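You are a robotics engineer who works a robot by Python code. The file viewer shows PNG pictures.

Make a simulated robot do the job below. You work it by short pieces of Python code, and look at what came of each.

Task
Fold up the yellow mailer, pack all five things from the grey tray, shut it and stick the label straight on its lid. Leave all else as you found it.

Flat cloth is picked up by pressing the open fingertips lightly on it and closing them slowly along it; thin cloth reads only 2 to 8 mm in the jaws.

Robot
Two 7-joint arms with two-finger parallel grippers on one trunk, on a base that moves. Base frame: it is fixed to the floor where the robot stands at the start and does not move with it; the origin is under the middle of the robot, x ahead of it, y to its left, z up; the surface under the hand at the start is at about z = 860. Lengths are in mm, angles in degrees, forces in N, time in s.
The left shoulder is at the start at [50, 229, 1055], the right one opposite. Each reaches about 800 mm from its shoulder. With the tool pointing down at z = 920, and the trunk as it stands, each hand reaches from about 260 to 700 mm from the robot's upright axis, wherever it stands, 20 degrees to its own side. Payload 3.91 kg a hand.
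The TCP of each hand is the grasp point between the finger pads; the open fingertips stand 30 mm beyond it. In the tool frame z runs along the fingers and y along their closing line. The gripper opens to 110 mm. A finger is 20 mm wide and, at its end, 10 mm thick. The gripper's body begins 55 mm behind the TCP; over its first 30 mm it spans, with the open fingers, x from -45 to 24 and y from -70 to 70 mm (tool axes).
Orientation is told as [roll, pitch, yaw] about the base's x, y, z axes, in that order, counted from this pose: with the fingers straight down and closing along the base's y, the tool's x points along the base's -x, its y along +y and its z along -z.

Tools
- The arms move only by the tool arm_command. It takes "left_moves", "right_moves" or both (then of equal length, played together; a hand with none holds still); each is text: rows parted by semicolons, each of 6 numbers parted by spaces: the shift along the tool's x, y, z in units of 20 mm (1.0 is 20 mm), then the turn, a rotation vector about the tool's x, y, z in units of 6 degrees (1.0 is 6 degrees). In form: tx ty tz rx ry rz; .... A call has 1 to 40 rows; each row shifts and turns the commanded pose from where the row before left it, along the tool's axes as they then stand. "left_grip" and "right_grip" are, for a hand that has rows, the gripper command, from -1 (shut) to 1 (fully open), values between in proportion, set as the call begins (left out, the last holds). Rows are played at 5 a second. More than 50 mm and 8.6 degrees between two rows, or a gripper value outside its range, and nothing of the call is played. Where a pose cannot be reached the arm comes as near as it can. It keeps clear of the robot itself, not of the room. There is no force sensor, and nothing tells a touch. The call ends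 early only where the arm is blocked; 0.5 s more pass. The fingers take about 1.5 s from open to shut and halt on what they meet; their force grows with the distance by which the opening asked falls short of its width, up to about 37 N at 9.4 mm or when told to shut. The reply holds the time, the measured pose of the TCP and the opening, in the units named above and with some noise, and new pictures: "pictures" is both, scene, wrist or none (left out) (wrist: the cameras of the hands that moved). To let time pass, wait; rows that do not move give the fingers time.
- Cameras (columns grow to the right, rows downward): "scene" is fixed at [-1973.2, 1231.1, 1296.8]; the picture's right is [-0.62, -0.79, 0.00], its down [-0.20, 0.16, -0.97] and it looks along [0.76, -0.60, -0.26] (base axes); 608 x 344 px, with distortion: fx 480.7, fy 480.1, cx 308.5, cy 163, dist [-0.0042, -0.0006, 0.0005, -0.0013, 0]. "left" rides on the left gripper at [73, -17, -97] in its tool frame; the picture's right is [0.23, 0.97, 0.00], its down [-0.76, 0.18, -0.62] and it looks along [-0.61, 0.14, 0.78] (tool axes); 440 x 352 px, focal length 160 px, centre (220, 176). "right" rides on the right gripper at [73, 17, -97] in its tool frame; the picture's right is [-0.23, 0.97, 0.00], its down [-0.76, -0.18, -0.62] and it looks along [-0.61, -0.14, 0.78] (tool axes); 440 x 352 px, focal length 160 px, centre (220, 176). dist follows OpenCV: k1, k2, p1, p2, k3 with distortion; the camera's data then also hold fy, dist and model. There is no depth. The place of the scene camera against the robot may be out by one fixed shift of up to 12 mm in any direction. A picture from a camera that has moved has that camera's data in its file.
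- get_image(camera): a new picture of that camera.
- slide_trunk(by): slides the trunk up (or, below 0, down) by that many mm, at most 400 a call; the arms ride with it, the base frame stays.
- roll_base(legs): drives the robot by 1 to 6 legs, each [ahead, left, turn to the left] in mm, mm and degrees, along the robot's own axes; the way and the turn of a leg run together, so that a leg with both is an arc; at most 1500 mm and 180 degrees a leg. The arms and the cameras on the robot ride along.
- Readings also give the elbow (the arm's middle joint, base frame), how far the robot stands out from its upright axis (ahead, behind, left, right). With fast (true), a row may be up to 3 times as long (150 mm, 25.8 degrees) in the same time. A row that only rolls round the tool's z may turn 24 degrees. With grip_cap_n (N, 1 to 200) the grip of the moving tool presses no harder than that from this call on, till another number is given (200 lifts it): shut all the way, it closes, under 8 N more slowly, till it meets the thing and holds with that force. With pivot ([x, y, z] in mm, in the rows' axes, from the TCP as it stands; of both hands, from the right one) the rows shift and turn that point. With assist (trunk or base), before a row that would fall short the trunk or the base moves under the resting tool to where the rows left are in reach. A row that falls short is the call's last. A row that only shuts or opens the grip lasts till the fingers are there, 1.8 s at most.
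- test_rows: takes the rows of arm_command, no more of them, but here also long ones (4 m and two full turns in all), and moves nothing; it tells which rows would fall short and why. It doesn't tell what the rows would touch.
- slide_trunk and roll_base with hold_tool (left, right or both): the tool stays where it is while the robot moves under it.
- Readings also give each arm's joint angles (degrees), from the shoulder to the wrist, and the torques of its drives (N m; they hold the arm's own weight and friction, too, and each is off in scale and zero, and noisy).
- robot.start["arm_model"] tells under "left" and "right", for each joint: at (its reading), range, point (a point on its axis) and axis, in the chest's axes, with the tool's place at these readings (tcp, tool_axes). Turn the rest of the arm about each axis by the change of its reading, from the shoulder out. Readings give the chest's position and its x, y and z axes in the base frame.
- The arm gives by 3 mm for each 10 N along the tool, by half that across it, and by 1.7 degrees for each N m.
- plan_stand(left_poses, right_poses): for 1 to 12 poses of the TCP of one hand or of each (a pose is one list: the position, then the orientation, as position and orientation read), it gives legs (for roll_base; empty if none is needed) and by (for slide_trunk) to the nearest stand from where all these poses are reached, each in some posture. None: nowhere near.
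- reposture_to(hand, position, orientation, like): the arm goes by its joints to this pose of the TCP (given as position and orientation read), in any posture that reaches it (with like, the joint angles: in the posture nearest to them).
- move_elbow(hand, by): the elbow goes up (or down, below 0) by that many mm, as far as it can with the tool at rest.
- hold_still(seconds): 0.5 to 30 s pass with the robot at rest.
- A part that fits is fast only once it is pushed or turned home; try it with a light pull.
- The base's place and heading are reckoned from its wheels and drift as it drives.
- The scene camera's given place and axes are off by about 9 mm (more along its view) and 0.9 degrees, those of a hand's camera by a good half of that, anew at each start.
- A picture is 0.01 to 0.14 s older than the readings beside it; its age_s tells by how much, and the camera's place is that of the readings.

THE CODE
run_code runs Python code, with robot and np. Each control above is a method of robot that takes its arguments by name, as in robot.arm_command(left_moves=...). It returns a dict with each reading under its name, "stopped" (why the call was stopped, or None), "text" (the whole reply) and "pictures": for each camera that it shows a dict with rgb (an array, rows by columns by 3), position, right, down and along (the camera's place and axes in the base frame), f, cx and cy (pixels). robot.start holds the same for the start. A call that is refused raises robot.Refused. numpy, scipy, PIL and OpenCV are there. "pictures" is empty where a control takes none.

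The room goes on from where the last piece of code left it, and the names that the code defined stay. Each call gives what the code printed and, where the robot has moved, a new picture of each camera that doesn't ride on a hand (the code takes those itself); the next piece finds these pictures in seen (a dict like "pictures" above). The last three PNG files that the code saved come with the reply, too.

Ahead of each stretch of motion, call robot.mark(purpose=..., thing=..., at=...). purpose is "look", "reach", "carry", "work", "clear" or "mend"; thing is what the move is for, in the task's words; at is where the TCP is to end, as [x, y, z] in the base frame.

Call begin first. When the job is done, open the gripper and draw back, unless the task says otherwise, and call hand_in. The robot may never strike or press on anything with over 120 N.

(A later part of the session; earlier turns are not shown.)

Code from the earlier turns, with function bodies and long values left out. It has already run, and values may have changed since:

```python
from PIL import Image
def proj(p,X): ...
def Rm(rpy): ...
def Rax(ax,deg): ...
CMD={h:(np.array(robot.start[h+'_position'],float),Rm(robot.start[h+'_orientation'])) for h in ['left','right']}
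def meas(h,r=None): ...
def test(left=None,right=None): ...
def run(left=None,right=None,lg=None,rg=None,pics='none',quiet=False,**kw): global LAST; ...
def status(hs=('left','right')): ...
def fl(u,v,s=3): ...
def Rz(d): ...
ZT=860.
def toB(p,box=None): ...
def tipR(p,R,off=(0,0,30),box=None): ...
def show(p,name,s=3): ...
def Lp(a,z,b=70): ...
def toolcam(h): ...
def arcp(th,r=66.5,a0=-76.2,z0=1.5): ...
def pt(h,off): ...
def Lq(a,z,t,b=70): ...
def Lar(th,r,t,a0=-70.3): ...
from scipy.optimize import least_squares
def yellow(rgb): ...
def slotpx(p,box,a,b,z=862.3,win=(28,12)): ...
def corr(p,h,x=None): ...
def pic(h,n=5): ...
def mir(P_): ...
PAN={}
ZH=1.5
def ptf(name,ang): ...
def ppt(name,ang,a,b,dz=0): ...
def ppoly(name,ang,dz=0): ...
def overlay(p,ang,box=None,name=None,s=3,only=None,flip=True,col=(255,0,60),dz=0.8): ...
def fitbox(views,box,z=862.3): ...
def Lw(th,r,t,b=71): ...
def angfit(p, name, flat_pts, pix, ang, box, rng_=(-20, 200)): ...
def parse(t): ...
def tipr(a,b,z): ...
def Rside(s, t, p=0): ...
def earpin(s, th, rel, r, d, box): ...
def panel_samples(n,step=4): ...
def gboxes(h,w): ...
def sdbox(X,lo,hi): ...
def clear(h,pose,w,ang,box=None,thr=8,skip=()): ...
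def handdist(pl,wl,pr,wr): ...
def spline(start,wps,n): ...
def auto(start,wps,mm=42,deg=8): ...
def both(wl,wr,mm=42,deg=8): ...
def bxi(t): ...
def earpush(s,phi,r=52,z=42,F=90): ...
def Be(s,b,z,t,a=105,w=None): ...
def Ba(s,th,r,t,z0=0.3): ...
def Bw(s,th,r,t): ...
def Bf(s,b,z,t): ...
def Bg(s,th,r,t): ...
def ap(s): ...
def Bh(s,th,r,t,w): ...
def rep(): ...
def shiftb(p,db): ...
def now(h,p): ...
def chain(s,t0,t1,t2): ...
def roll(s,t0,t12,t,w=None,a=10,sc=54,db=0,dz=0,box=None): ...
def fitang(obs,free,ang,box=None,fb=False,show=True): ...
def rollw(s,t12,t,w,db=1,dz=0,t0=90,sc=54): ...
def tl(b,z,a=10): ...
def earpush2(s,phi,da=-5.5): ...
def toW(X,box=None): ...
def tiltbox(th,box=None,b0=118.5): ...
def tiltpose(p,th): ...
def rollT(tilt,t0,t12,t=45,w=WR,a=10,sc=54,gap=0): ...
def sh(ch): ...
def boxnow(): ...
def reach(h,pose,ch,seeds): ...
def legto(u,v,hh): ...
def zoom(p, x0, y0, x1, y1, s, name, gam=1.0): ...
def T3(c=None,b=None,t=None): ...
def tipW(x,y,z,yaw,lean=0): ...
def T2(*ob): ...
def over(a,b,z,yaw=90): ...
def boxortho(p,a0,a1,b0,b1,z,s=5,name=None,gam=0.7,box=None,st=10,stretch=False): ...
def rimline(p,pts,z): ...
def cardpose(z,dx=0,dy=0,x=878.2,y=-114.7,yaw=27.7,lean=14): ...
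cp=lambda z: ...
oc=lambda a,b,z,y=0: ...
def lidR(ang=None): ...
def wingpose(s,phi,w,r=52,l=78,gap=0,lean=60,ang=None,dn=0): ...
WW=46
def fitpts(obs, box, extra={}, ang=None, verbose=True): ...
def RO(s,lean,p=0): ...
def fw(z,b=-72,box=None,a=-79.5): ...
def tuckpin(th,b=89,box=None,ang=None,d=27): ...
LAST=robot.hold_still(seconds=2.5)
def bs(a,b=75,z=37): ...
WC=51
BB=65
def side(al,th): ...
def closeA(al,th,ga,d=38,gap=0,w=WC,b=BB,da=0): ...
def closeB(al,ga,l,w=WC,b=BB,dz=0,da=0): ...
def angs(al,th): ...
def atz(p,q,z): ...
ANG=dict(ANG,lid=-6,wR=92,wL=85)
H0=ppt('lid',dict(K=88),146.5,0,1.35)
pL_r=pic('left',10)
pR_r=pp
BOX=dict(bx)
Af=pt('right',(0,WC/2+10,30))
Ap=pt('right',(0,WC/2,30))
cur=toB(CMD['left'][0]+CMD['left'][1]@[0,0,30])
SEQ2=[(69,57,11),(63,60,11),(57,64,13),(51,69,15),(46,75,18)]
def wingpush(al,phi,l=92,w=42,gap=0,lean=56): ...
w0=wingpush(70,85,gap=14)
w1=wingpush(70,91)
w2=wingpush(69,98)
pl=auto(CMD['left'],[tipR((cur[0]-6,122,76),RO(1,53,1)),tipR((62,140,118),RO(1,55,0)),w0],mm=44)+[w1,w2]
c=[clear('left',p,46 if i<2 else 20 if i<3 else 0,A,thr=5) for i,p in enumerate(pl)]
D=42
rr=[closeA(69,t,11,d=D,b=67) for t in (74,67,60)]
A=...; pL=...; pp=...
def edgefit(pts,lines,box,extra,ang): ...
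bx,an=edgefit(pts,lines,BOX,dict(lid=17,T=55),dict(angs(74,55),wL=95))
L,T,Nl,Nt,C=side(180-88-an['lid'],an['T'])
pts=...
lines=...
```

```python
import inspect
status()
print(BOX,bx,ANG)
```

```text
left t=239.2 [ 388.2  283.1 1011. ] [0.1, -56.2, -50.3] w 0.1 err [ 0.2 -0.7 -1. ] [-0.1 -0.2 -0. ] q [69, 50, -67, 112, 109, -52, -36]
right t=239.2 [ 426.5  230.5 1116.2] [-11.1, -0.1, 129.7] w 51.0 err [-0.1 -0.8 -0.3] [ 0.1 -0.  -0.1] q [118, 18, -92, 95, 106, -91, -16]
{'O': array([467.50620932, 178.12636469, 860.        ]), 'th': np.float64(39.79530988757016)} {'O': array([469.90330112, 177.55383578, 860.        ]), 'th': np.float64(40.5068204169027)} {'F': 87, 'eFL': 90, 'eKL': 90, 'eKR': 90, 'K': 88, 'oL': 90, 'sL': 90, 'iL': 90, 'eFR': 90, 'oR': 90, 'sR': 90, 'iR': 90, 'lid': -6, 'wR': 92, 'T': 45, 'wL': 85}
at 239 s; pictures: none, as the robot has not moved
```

```python
pl=pic('left'); pr=pic('right')
overlay(pl,dict(angs(75,60),wL=97),bx,'l.png'); overlay(pr,dict(angs(75,60),wL=97),bx,'r.png')
s=robot.get_image(camera='scene'); 
sc=s['pictures']['scene'] if 'pictures' in s else s
Image.fromarray(sc['rgb']).resize((1216,688),Image.LANCZOS).save('s.png')
print(WC,BB,H0)
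print(PAN)
```

```text
51 65 [77.304257    0.         71.80428946]
{'base': (None, None, [(-76.2, -117.5), (76.2, -117.5), (76.2, 117.5), (-76.2, 117.5)]), 'F': ('base', ((-76.2, 0), (0, 1)), [(-76.2, -115.3), (-146, -115.3), (-146, -11), (-136, 0), (-146, 11), (-146, 115.3), (-76.2, 115.3)]), 'K': ('base', ((76.2, 0), (0, -1)), [(76.2, -115.3), (146.5, -115.3), (146.5, 115.3), (76.2, 115.3)]), 'lid': ('K', ((146.5, 0), (0, -1)), [(146.5, -106), (294, -106), (294, 106), (146.5, 106)]), 'T': ('lid', ((294, 0), (0, -1)), [(294, -103), (340, -102), (352, -96), (356, -85), (356, 85), (352, 96), (340, 102), (294, 103)]), 'eFL': ('F', ((0, 115.3), (1, 0)), [(-79, 115.3), (-79, 186), (-130, 186), (-141.5, 163), (-144.5, 115.3)]), 'eKL': ('K', ((0, 115.3), (1, 0)), [(79, 115.3), (79, 186), (130, 186), (141.5, 163), (144.5, 115.3)]), 'oL': ('base', ((0, 117.5), (1, 0)), [(-77.5, 117.5), (-77.5, 187), (77.5, 187), (77.5, 117.5)]), 'sL': ('oL', ((0, 187), (1, 0)), [(-73.5, 187), (-73.5, 194), (73.5, 194), (73.5, 187)]), 'iL': ('sL', ((0, 194), (1, 0)), [(-73.5, 194), (-71.5, 262), (-55, 262), (-54, 264.5), (-27, 264.5), (-26, 262), (26, 262), (27, 264.5), (54, 264.5), (55, 262), (71.5, 262), (73.5, 194)]), 'wL': ('lid', ((0, 106), (1, 0)), [(149, 106), (153, 122), (166, 138), (188, 155), (212, 168), (268, 168), (288, 106)]), 'slotL1': ('base', None, [(24.7, 108.8), (56.3, 108.8), (56.3, 113.6), (24.7, 113.6)]), 'slotL-1': ('base', None, [(-24.7, 108.8), (-56.3, 108.8), (-56.3, 113.6), (-24.7, 113.6)]), 'eFR': ('F', ((0, -115.3), (-1, 0)), [(-79, -115.3), (-79, -186), (-130, -186), (-141.5, -163), (-144.5, -115.3)]), 'eKR': ('K', ((0, -115.3), (-1, 0)), [(79, -115.3), (79, -186), (130, -186), (141.5, -163), (144.5, -115.3)]), 'oR': ('base', ((0, -117.5), (-1, 0)), [(-77.5, -117.5),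 (-77.5, -187), (77.5, -187), (77.5, -117.5)]), 'sR': ('oR', ((0, -187), (-1, 0)), [(-73.5, -187), (-73.5, -194), (73.5, -194), (73.5, -187)]), 'iR': ('sR', ((0, -194), (-1, 0)), [(-73.5, -194), (-71.5, -262), (-55, -262), (-54, -264.5), (-27, -264.5), (-26, -262), (26, -262), (27, -264.5), (54, -264.5), (55, -262), (71.5, -262), (73.5, -194)]), 'wR': ('lid', ((0, -106), (-1, 0)), [(149, -106), (153, -122), (166, -138), (188, -155), (212, -168), (268, -168), (288, -106)]), 'slotR1': ('base', None, [(24.7, -108.8), (56.3, -108.8), (56.3, -113.6), (24.7, -113.6)]), 'slotR-1': ('base', None, [(-24.7, -108.8), (-56.3, -108.8), (-56.3, -113.6), (-24.7, -113.6)])}
at 239 s; pictures: l.png, r.png, s.png
```

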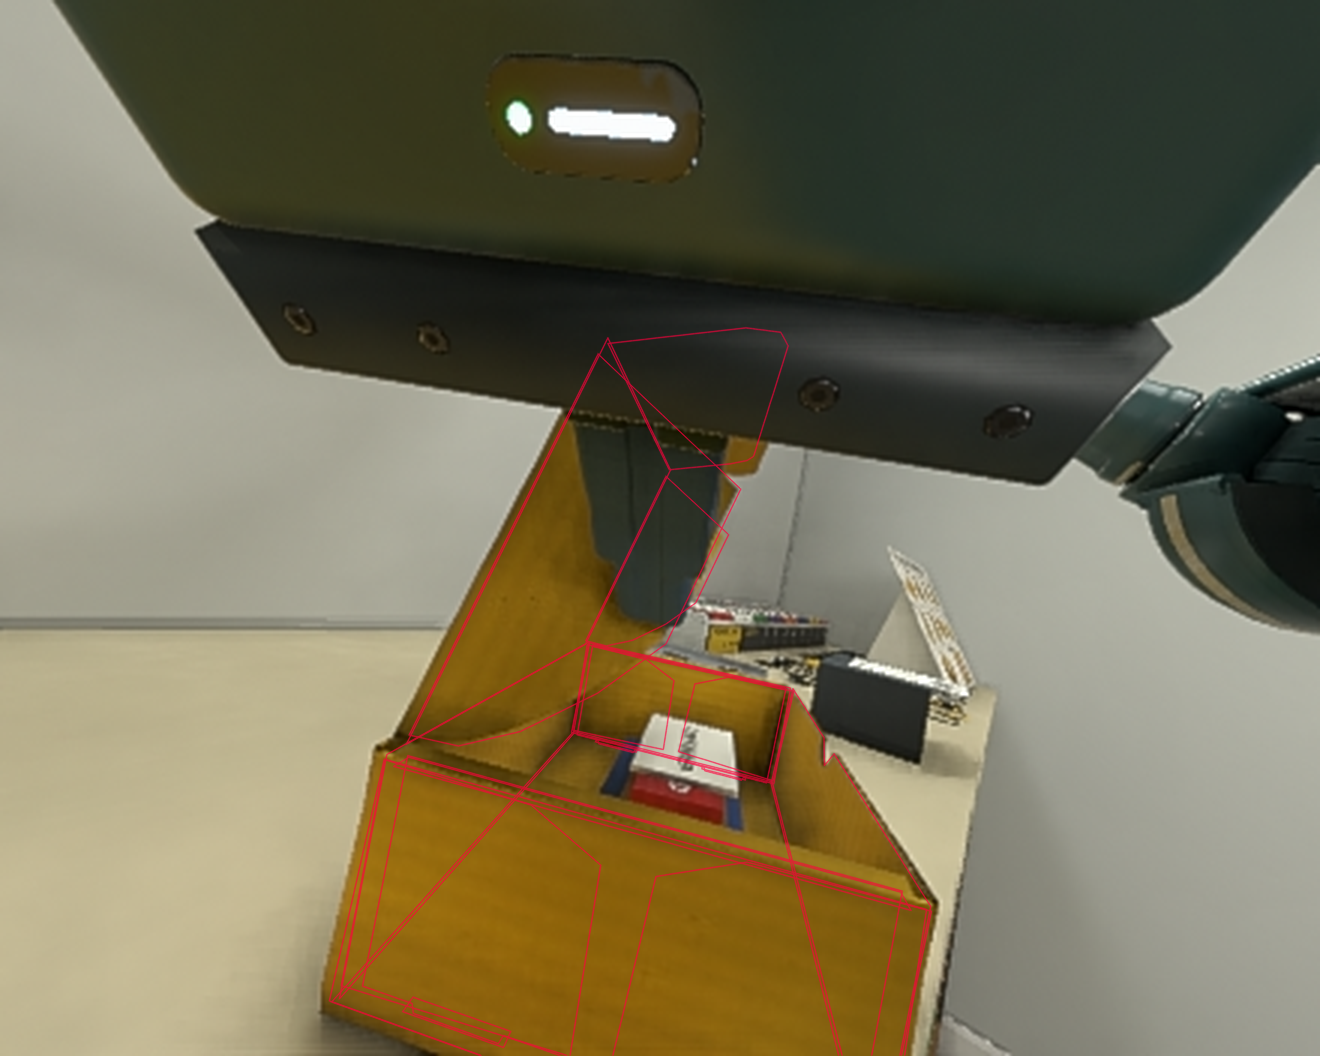

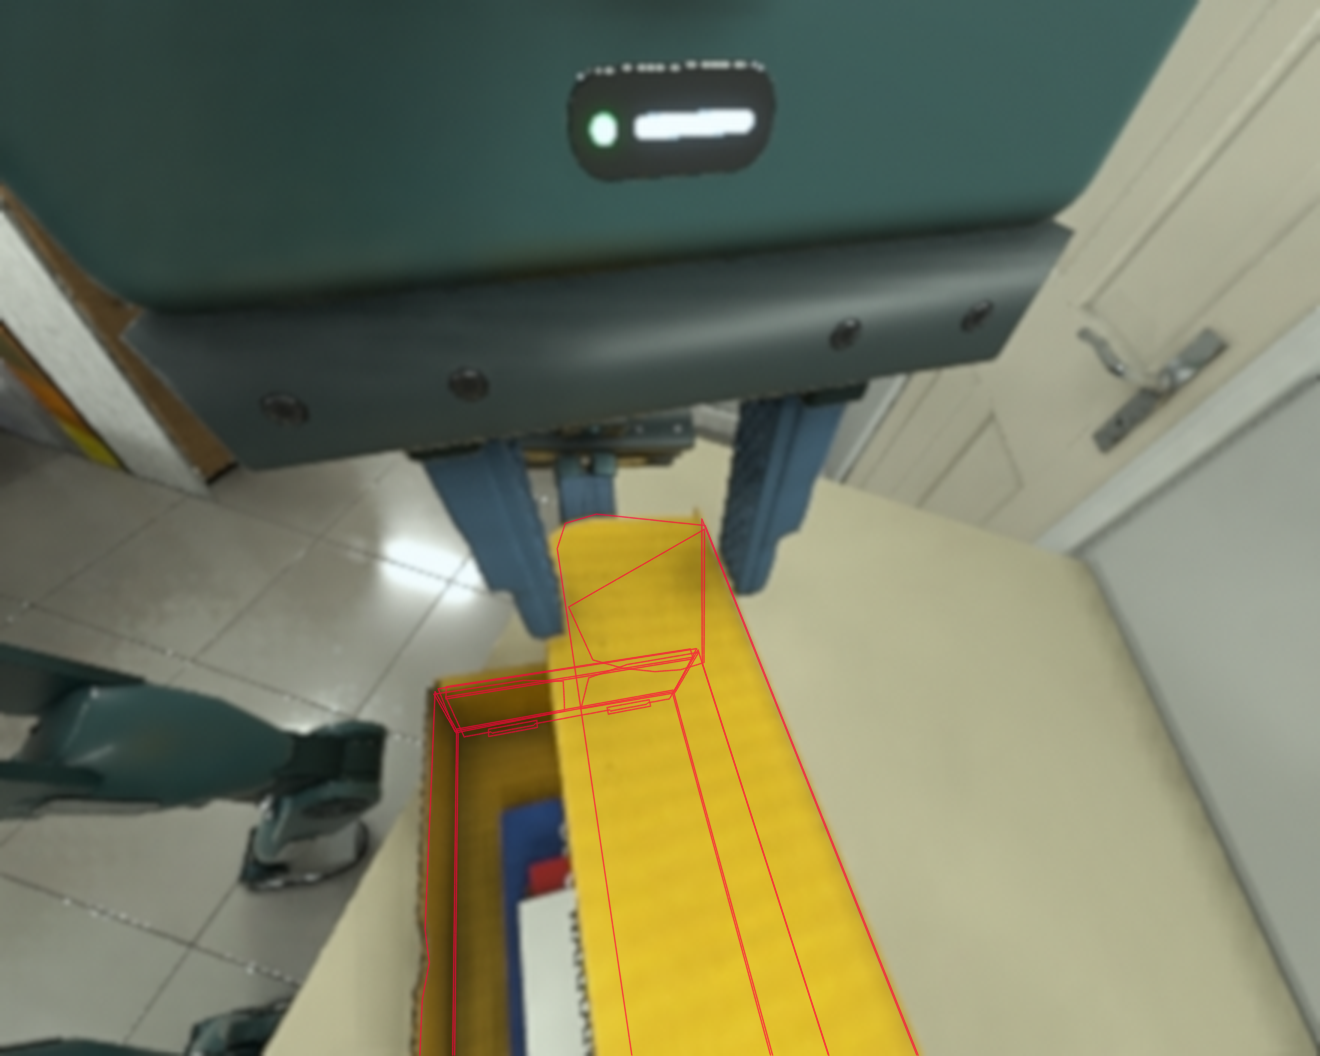

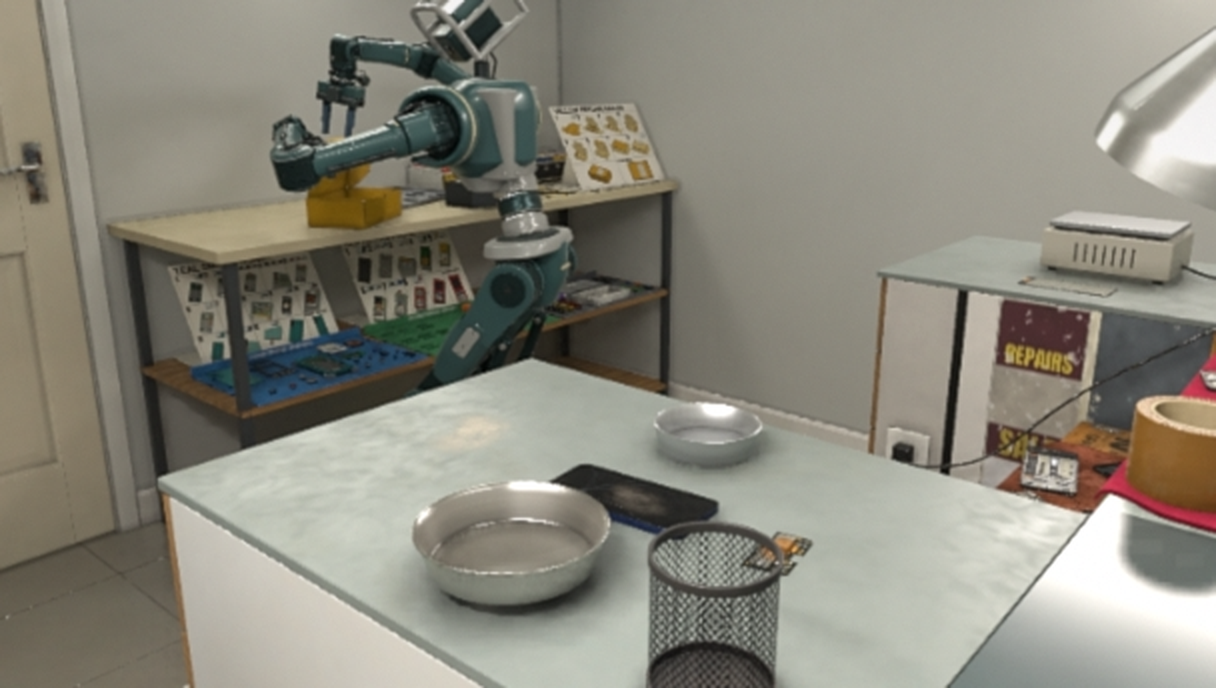

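```python
P=meas('right'); Pl=meas('left')
for nm,off in (('A in',(0,25.5,30)),('A out',(0,35.5,30)),('B in',(0,-25.5,30))):
    print(nm,toB(P[0]+P[1]@np.array(off),bx).round(1))
print('left tip',toB(Pl[0]+Pl[1]@np.array([-9,0,30]),bx).round(1))
for al in (72,74,76,78):
    for th in (50,54,58,62):
        L,T,Nl,Nt,C=side(al,th); print(al,th,'edge',(C+62*T+2.7*Nt).round(1)[[0,2]],end=' | ')
    print()
zoom(pr,400,430,900,830,2.4,'r.png',0.9)
zoom(pl,330,400,830,860,2.4,'l.png',0.7)
```

```text
A in [-17.9  68.8 221.9]
A out [-27.7  68.9 219.9]
B in [ 32.2  68.1 231.7]
left tip [  6.1 103.4 141.8]
72 50 edge [-24.7 237.8] | 72 54 edge [-26.4 233.8] | 72 58 edge [-27.8 229.7] | 72 62 edge [-28.9 225.5] | 
74 50 edge [-18.9 241.3] | 74 54 edge [-20.7 237.3] | 74 58 edge [-22.2 233.3] | 74 62 edge [-23.4 229.1] | 
76 50 edge [-12.9 244.5] | 76 54 edge [-14.9 240.7] | 76 58 edge [-16.5 236.6] | 76 62 edge [-17.9 232.5] | 
78 50 edge [ -6.8 247.6] | 78 54 edge [ -8.9 243.8] | 78 58 edge [-10.7 239.8] | 78 62 edge [-12.2 235.8] |
at 239 s; pictures: r.png, l.png
```

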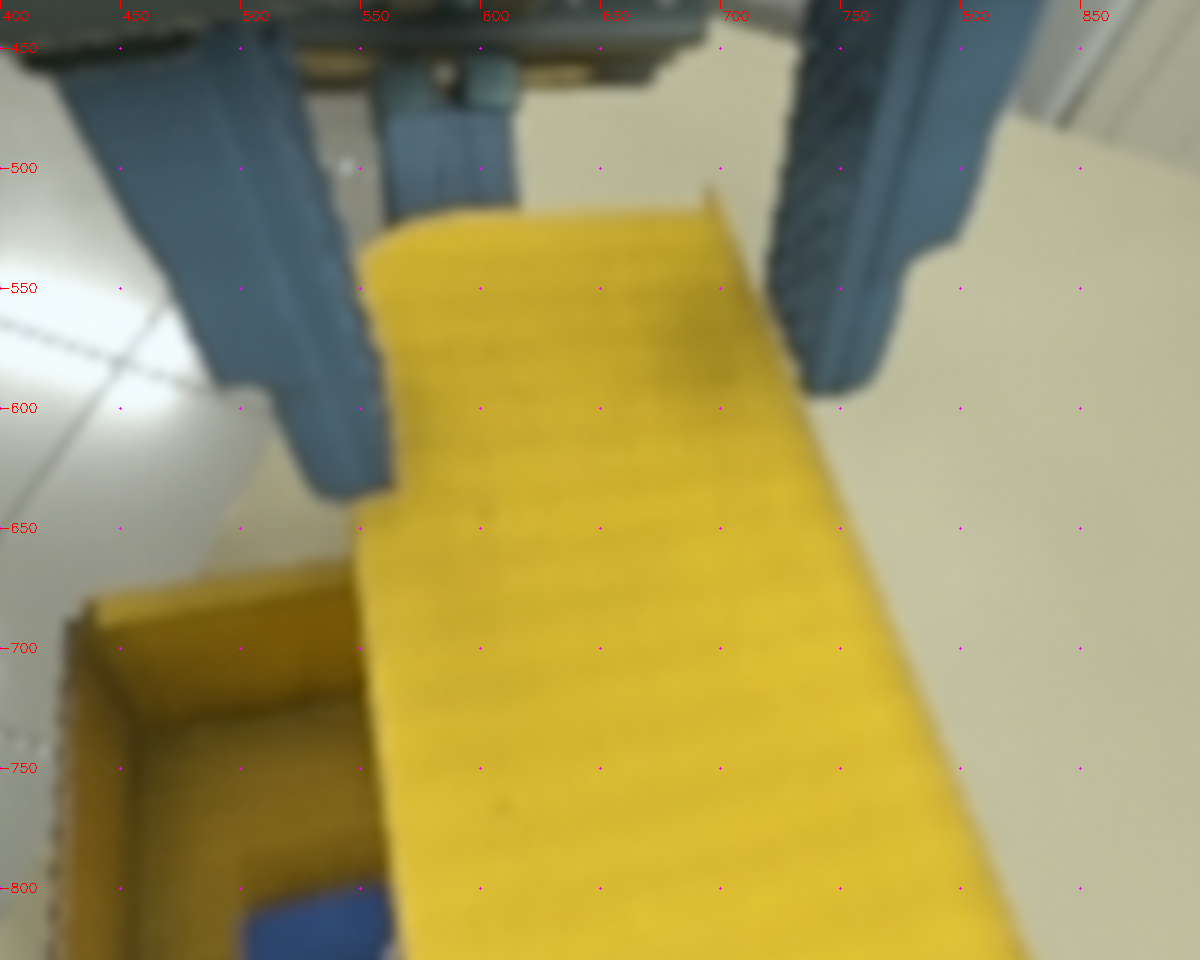

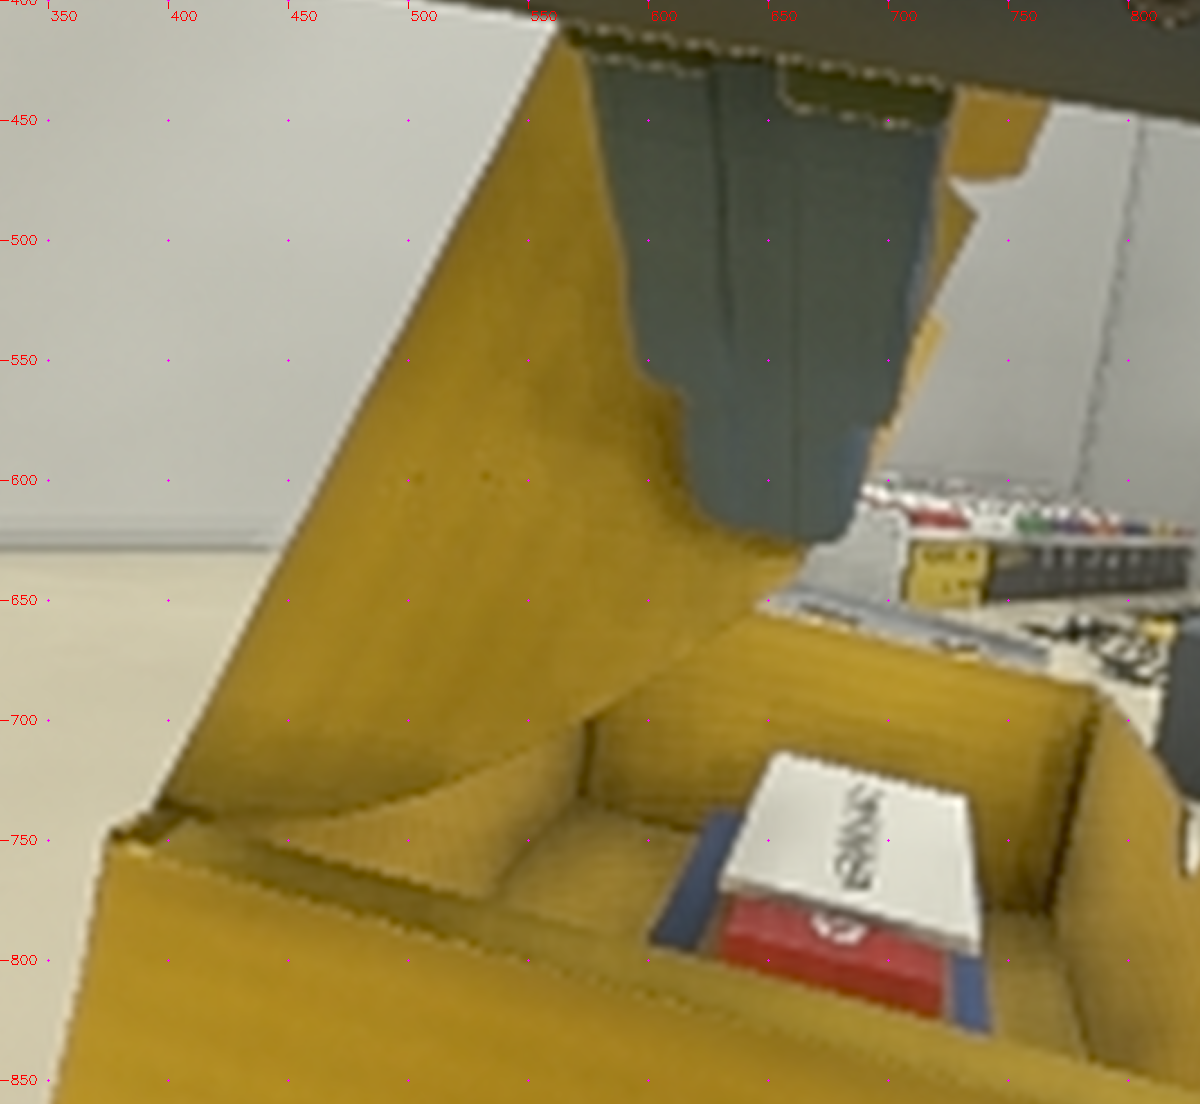

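```python
BOX=dict(O=bx['O'].copy(),th=float(bx['th']))
def closeE(al,th,ga,w,b=68.5):
    L,T,Nl,Nt,C=side(al,th)
    return tipR(C+62*T+2.7*Nt+[0,b,0],Rax([0,1,0],-ga)@Rm([0,0,90]),(0,w/2+4.5,30))
tg=toB(P[0]+P[1]@np.array([0,30,30]))
s=least_squares(lambda x:(lambda L,T,Nl,Nt,C:(C+62*T+2.7*Nt-tg)[[0,2]])(*side(*x)),[75,70]); print(s.x)
AL=[72,69.5,67,64.5,62,60]; TH=[70.5,70,70,69.5,69,69]; GA=[9,6,3,0,-3,-5]
Rr=[closeE(a,t,g_,68) for a,t,g_ in zip(AL,TH,GA)]
Ll=[wingpush(min(a,69),97) for a in AL]
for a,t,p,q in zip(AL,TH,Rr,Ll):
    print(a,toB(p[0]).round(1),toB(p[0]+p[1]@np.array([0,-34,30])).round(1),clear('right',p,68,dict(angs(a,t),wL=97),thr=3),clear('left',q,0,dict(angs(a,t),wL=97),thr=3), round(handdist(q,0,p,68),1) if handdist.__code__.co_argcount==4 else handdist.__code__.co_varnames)
print(toB(CMD['right'][0]).round(1))
print(test(Ll,Rr))
```

```text
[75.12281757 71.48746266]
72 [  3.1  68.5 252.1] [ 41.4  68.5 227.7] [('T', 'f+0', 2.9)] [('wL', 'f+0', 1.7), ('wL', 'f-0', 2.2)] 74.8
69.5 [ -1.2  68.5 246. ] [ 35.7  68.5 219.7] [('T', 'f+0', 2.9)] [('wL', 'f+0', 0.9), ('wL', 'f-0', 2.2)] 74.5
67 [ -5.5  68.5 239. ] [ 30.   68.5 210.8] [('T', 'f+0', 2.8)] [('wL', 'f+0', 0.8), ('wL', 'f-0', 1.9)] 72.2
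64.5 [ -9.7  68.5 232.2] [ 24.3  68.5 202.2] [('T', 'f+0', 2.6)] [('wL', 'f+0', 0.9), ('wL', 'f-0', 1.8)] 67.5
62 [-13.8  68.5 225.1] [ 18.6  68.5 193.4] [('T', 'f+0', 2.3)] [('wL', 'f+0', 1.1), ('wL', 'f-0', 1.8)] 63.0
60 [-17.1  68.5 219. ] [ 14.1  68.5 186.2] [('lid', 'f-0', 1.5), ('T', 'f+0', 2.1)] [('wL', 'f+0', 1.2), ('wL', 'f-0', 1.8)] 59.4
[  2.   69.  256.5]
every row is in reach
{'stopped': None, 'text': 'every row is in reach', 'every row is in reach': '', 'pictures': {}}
at 239 s; pictures: scene
```

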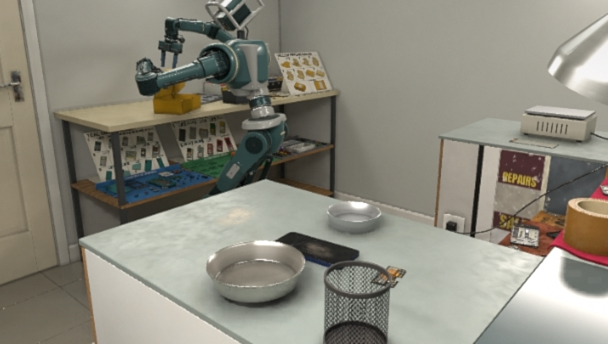

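```python
robot.mark(purpose='work',thing='lid of the yellow mailer',at=Rr[-1][0].round().tolist())
run(Ll,Rr,rg=68)
pl=pic('left'); pr=pic('right')
an=dict(angs(60,69),wL=97)
overlay(pl,an,BOX,'l.png'); overlay(pr,an,BOX,'r.png')
```

```text
left t=241.5 [ 381.4  277.7 1000. ] [0.2, -56.0, -49.8] w 0.1 err [0.6 1.5 0.2] [ 0.1 -0.1 -0.1] q [67, 51, -67, 114, 107, -50, -35]
right t=241.5 [ 412.5  216.7 1085.6] [4.7, 0.2, 130.5] w 67.2 err [ 0.1 -1.8  6.6] [ 0.  -0.4 -0. ] q [112, 16, -92, 90, 115, -96, -19]
at 242 s; pictures: scene, l.png, r.png
```

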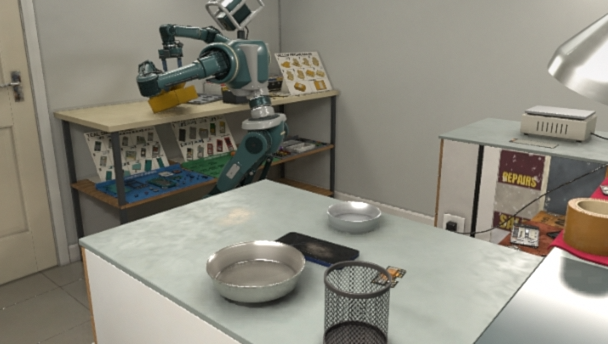

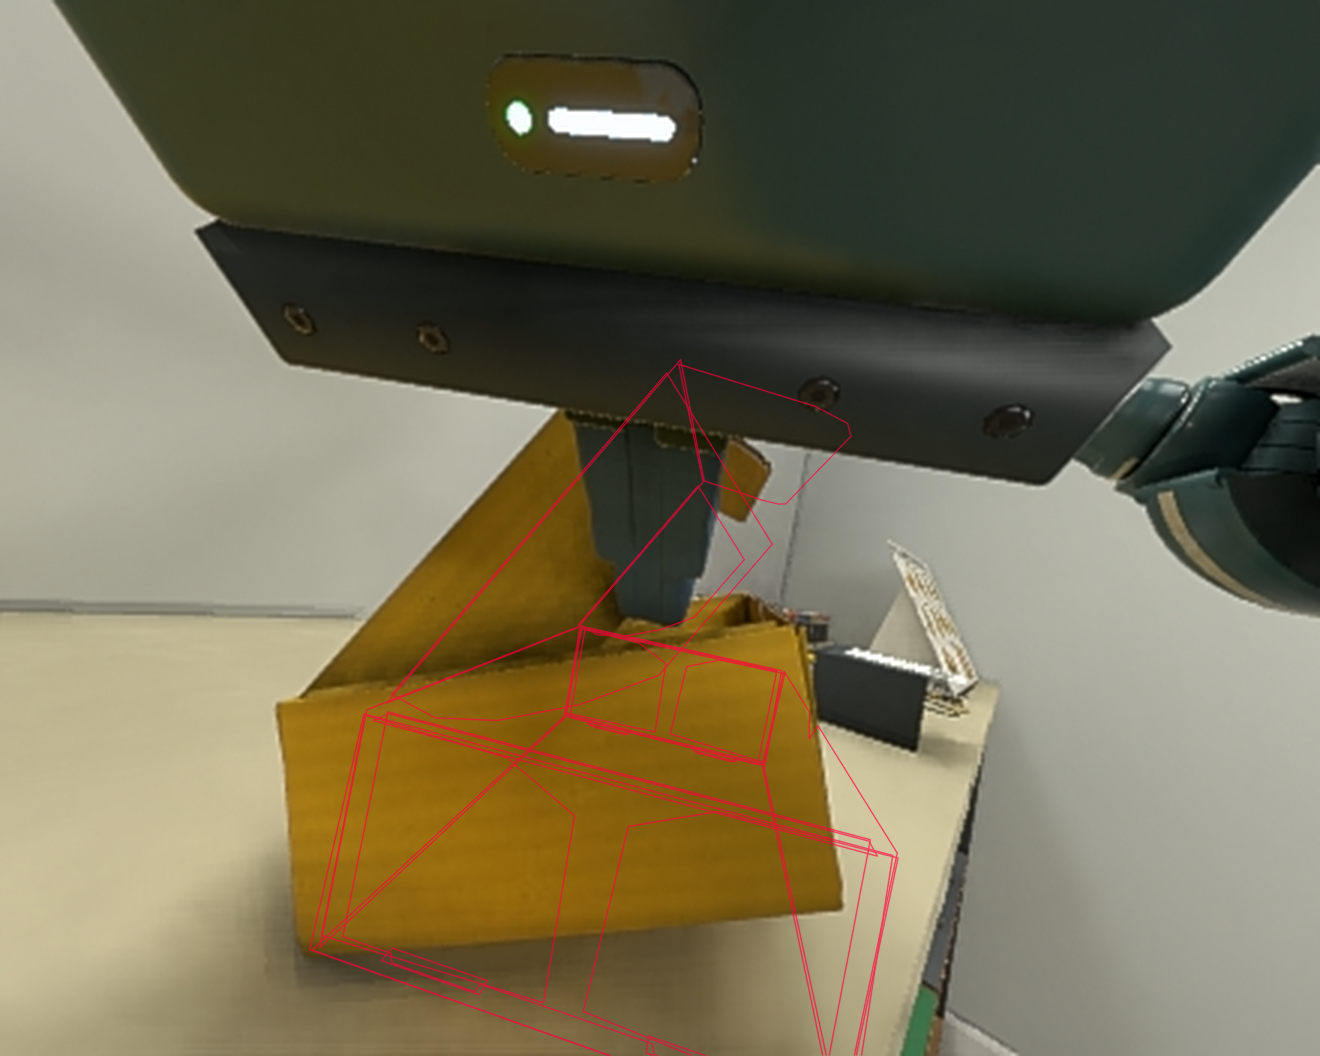

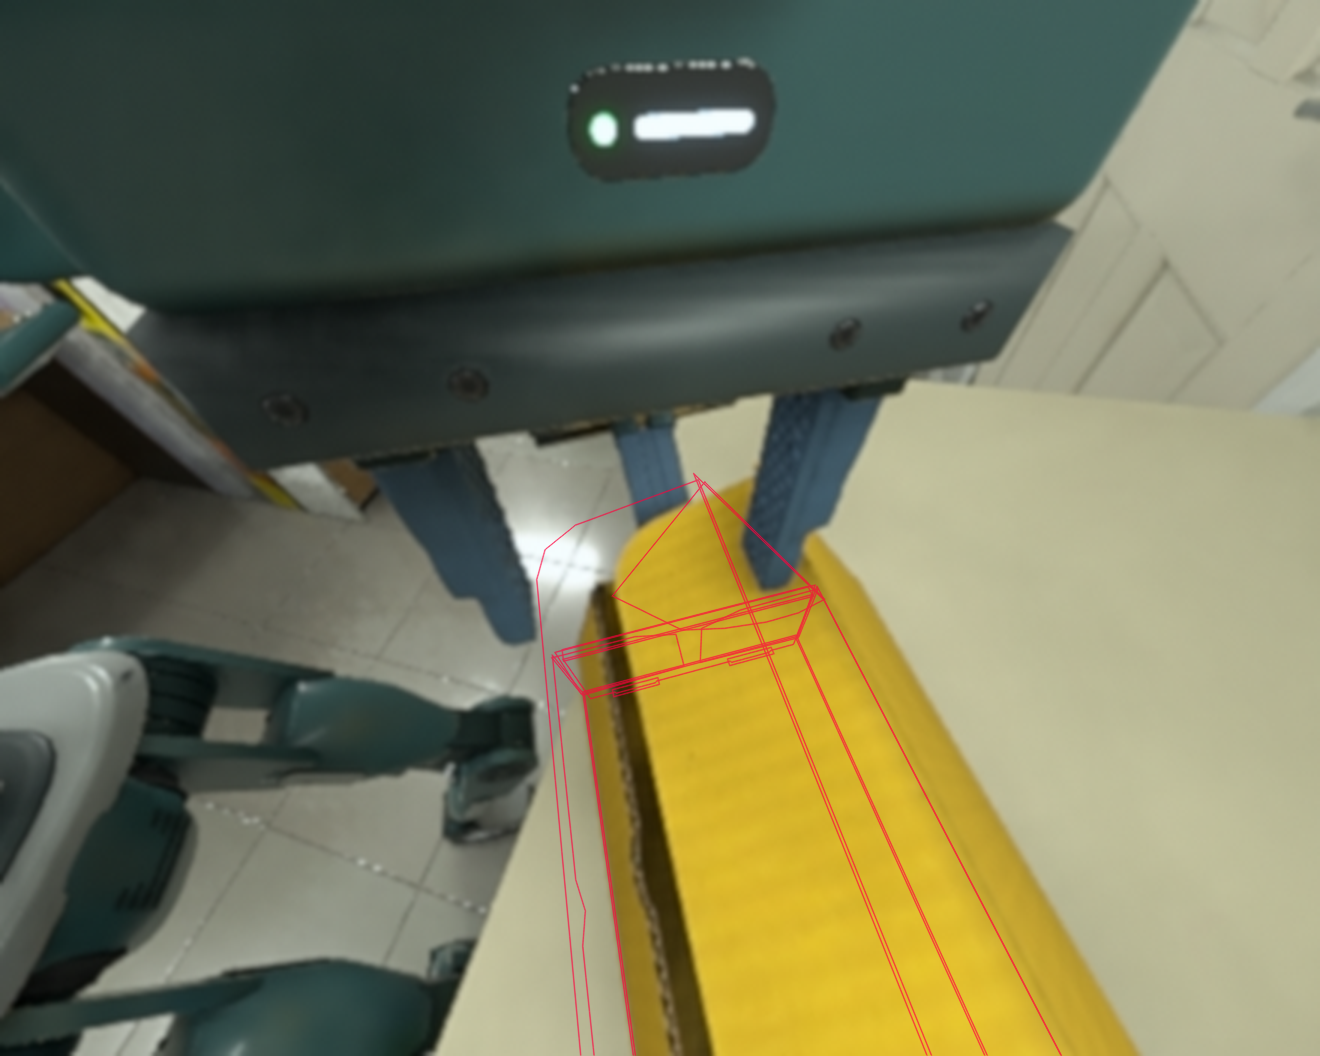

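```python
zoom(pr,500,400,1200,1056,1.7,'r.png',0.9)
zoom(pl,250,380,900,1000,1.8,'l.png',0.7)
print(LAST['text'])
P=meas('right'); Pl=meas('left')
for nm,off in (('A in',(0,34,30)),('B in',(0,-34,30)),('B out',(0,-44,30))):
    print(nm,toB(P[0]+P[1]@np.array(off)).round(1))
print('left tip',toB(Pl[0]+Pl[1]@np.array([-9,0,30])).round(1),toB(Pl[0]+Pl[1]@np.array([9,0,30])).round(1))
```

```text
clock: 241.5
left_position: [381.4, 277.7, 1000.0]
left_orientation: [0.2, -56.0, -49.8]
left_width: 0.1
left_joint angles: [67.1, 50.7, -67.4, 114.0, 107.2, -50.4, -34.7]
left_joint torques: [12.14, -0.08, 7.28, 1.65, 0.5, 0.58, 0.02]
left_elbow: [-3.5, 496.6, 1060.1]
right_position: [412.5, 216.7, 1085.6]
right_orientation: [4.7, 0.2, 130.5]
right_width: 67.2
right_joint angles: [111.5, 16.0, -91.6, 90.1, 115.1, -95.9, -19.3]
right_joint torques: [9.8, -0.24, 4.14, -2.28, -0.25, 0.5, -0.13]
right_elbow: [515.0, -56.0, 1244.2]
left joints allow a turn about the tool's z of: [140.0, -240.0]
right joints allow a turn about the tool's z of: [220.0, -150.0]
trunk travel left (down, up): [-354.0, 149.0]
robot x, y, heading: [71.3, -13.4, 36.1]
stands out: [479.0, 295.0, 525.0, 351.0]
chest position: [69.9, -16.6, 1132.6]
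chest axes: [[0.8069, 0.5907, 0.001], [-0.5907, 0.8069, 0.0002], [-0.0007, -0.0007, 1.0]]
A in [-54.6  67.  198.5]
B in [ 13.2  66.9 192.9]
B out [ 23.2  66.9 192.1]
left tip [ -2.3 103.7 130.7] [ -2.2 113.8 115.8]
at 242 s; pictures: r.png, l.png
```

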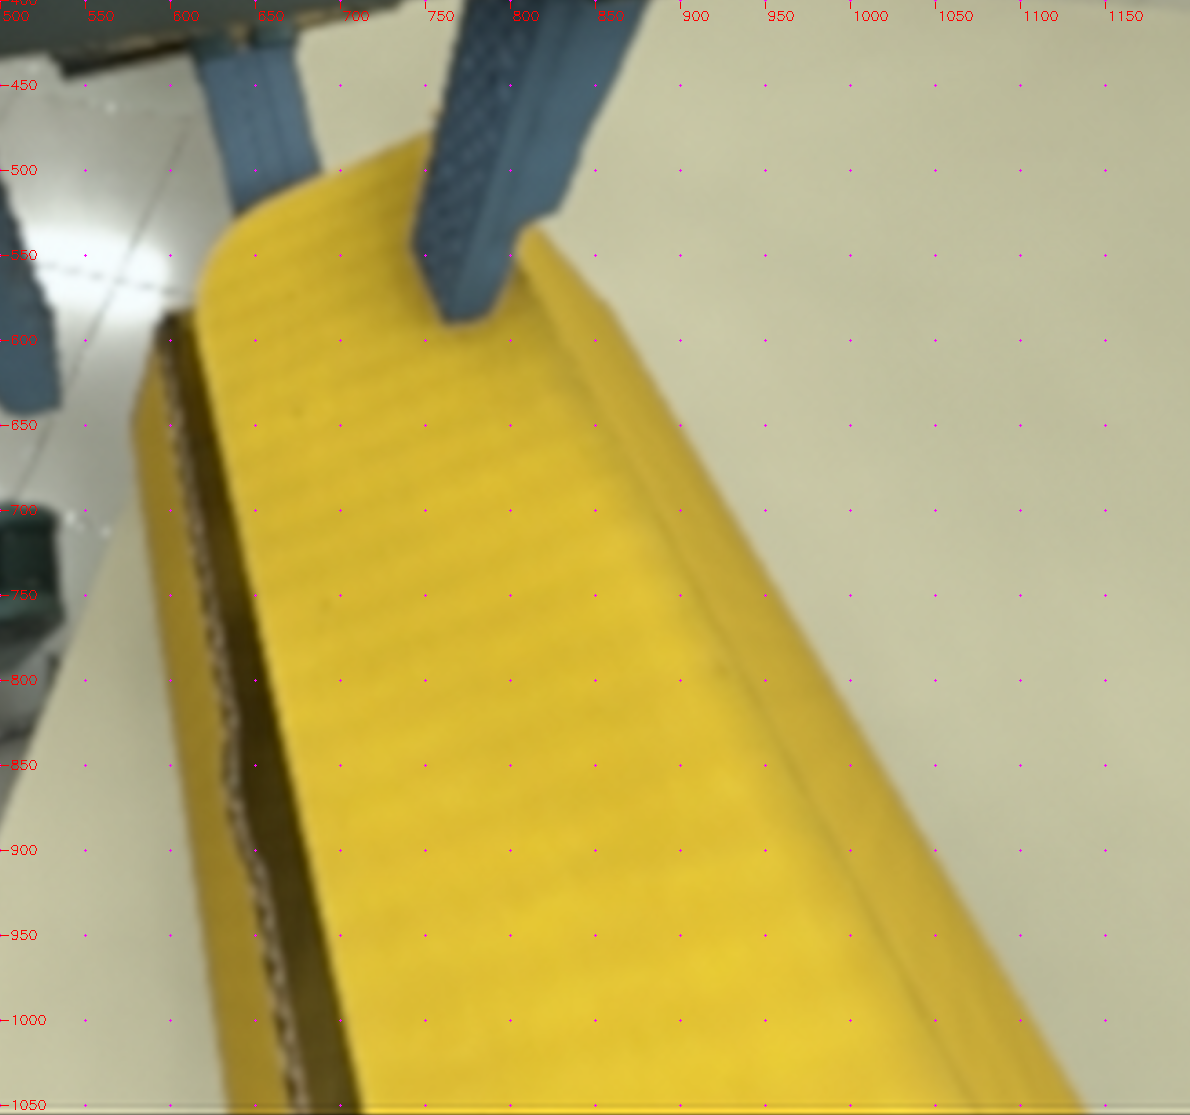

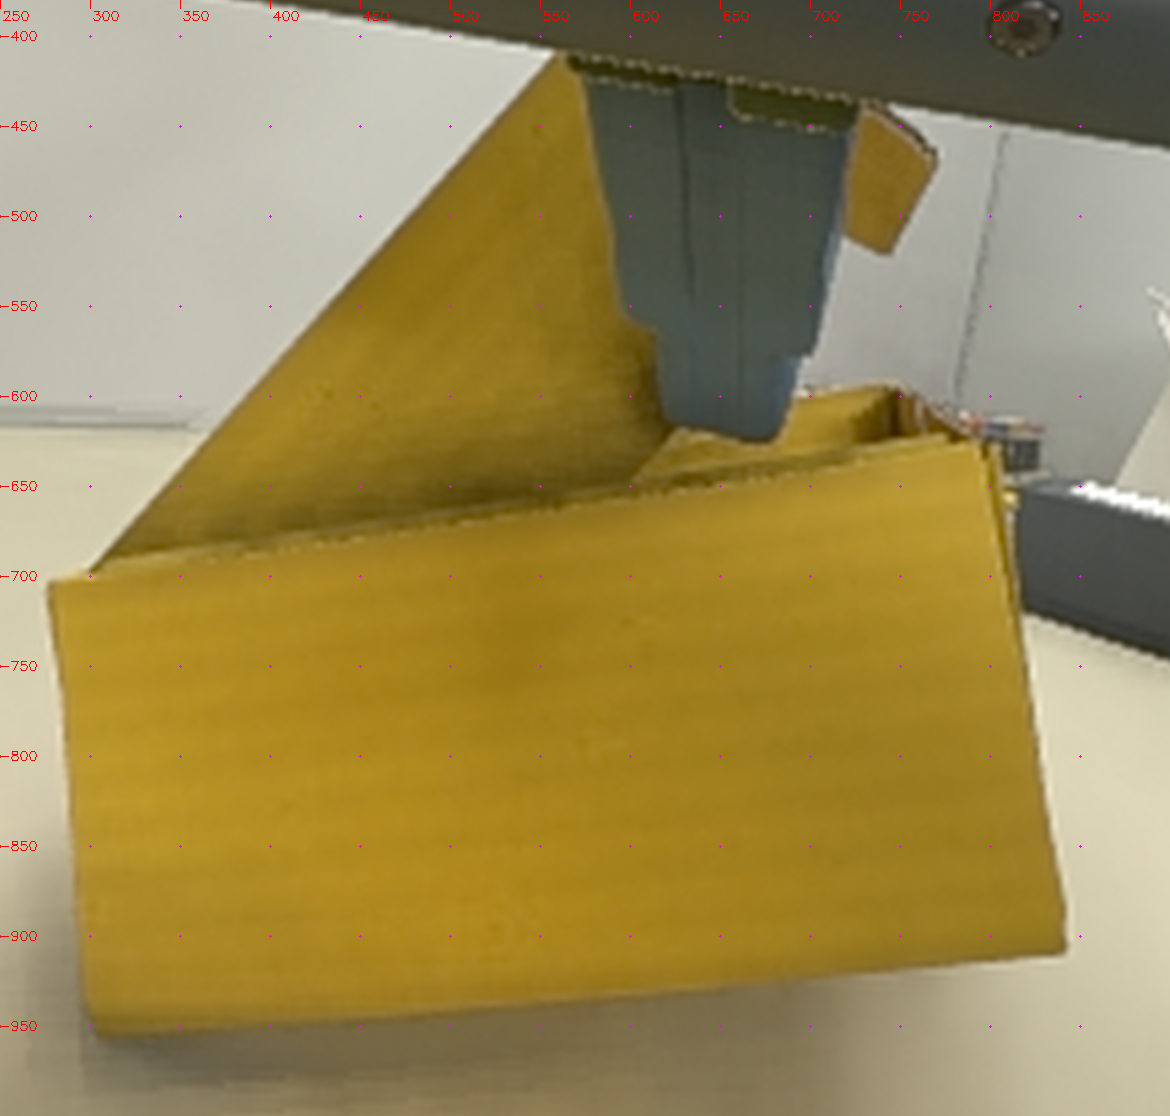

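```python
E=np.array([77.5,0,0])
def tbox(x,y,th,psi,roll=0):
    R=Rz(th)@Rax([0,1,0],psi+1e-9)@Rax([1,0,0],roll+1e-9); return dict(O=np.array([x,y,ZT])+Rz(th)@E-R@E,th=th,R=R)
def lineres(p,uvs,A,Bq):
    a,b=A-p['position'],Bq-p['position']; nn=np.cross(a,b); l=np.array([nn@p['right'],nn@p['down'],nn@p['along']*p['f']]); l/=np.hypot(*l[:2])
    return np.array([l@[fl(*uv)[0]-p['cx'],fl(*uv)[1]-p['cy'],1] for uv in uvs])
def tfit(pts,lines,x0,ks,ang,free=(0,1,2,3)):
    x0=np.array(x0,float); idx=list(free)+list(range(4,len(x0)))
    def mk(y):
        x=x0.copy(); x[idx]=y; return x,tbox(*x[:4]),dict(ang,**dict(zip(ks,x[4:])))
    def r(y):
        x,bx,an=mk(y); o=[proj(p,toW(ppt(n,an,*q),bx))[0]-fl(*uv) for p,uv,n,q in pts]
        o+=[lineres(p,uvs,toW(ppt(n,an,*q0),bx),toW(ppt(n,an,*q1),bx)) for p,uvs,n,q0,q1 in lines]
        return np.concatenate(o)
    s=least_squares(r,x0[idx],loss='soft_l1'); x,bx,an=mk(s.x)
    print('fit',x.round(1),'rel',toB([x[0],x[1],ZT]).round(1),round(x[2]-BOX['th'],1),'alpha',round(180-an['K']-an['lid'],1),'\nres',s.fun.round(1)); return x,bx,an
pts=[(pl,(277,703),'oL',(77.5,188,-1.35)),(pl,(302,955),'oL',(77.5,117,-1.35)),(pl,(796,627),'oL',(-77.5,188,-1.35)),(pl,(843,908),'oL',(-77.5,117,-1.35)),
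     (pl,(748,595),'F',(-146,-115.3,0)),(pr,(597,587),'F',(-146,115.3,0))]
lines=[(pl,[(302,695),(430,553),(558,411)],'lid',(149,107,-1.35),(288,107,-1.35)),
       (pr,[(620,600),(650,770),(712,1054)],'T',(356,-85,-1.35),(356,85,-1.35)),
       (pr,[(660,513),(750,478)],'T',(340,102,-1.35),(294,103,-1.35)),
       (pr,[(603,650),(622,750),(675,1054)],'F',(-146,-115,0),(-146,115,0)),
       (pr,[(580,660),(635,1054)],'base',(-77,-115,0),(-77,115,0)),
       (pl,[(769,470),(745,519)],'T',(356,-85,0),(356,85,0))]
x,tb,an=tfit(pts,lines,[*BOX['O'][:2],BOX['th'],20,47,80],['lid','T'],dict(ANG,wL=97))
overlay(pl,an,tb,'l.png'); overlay(pr,an,tb,'r.png')
Bt=P[0]+P[1]@np.array([0,-34,30]); R_,t_=ptf('T',an); print('B in, tuck frame',(R_.T@(tb['R'].T@(Bt-tb['O'])-t_)).round(1),ZH)
```

```text
fit [468.9 177.8  40.2  21.1  53.8  73. ] rel [-0.6  0.8  0. ] -0.3 alpha 38.2 
res [-1.3 -1.9  0.5 -0.9  2.9 -0.5 -0.3 -0.4 -0.8  0.9  0.2 -1.4 -1.8 -0.8
  0.3  0.7 -0.9  0.4 -0.3  0.6 -1.2 -0.7 -0.8 -0.2  0.2  0.7 -0.4]
B in, tuck frame [309.1  66.2  -1.8] 1.5
at 242 s; pictures: l.png, r.png
```

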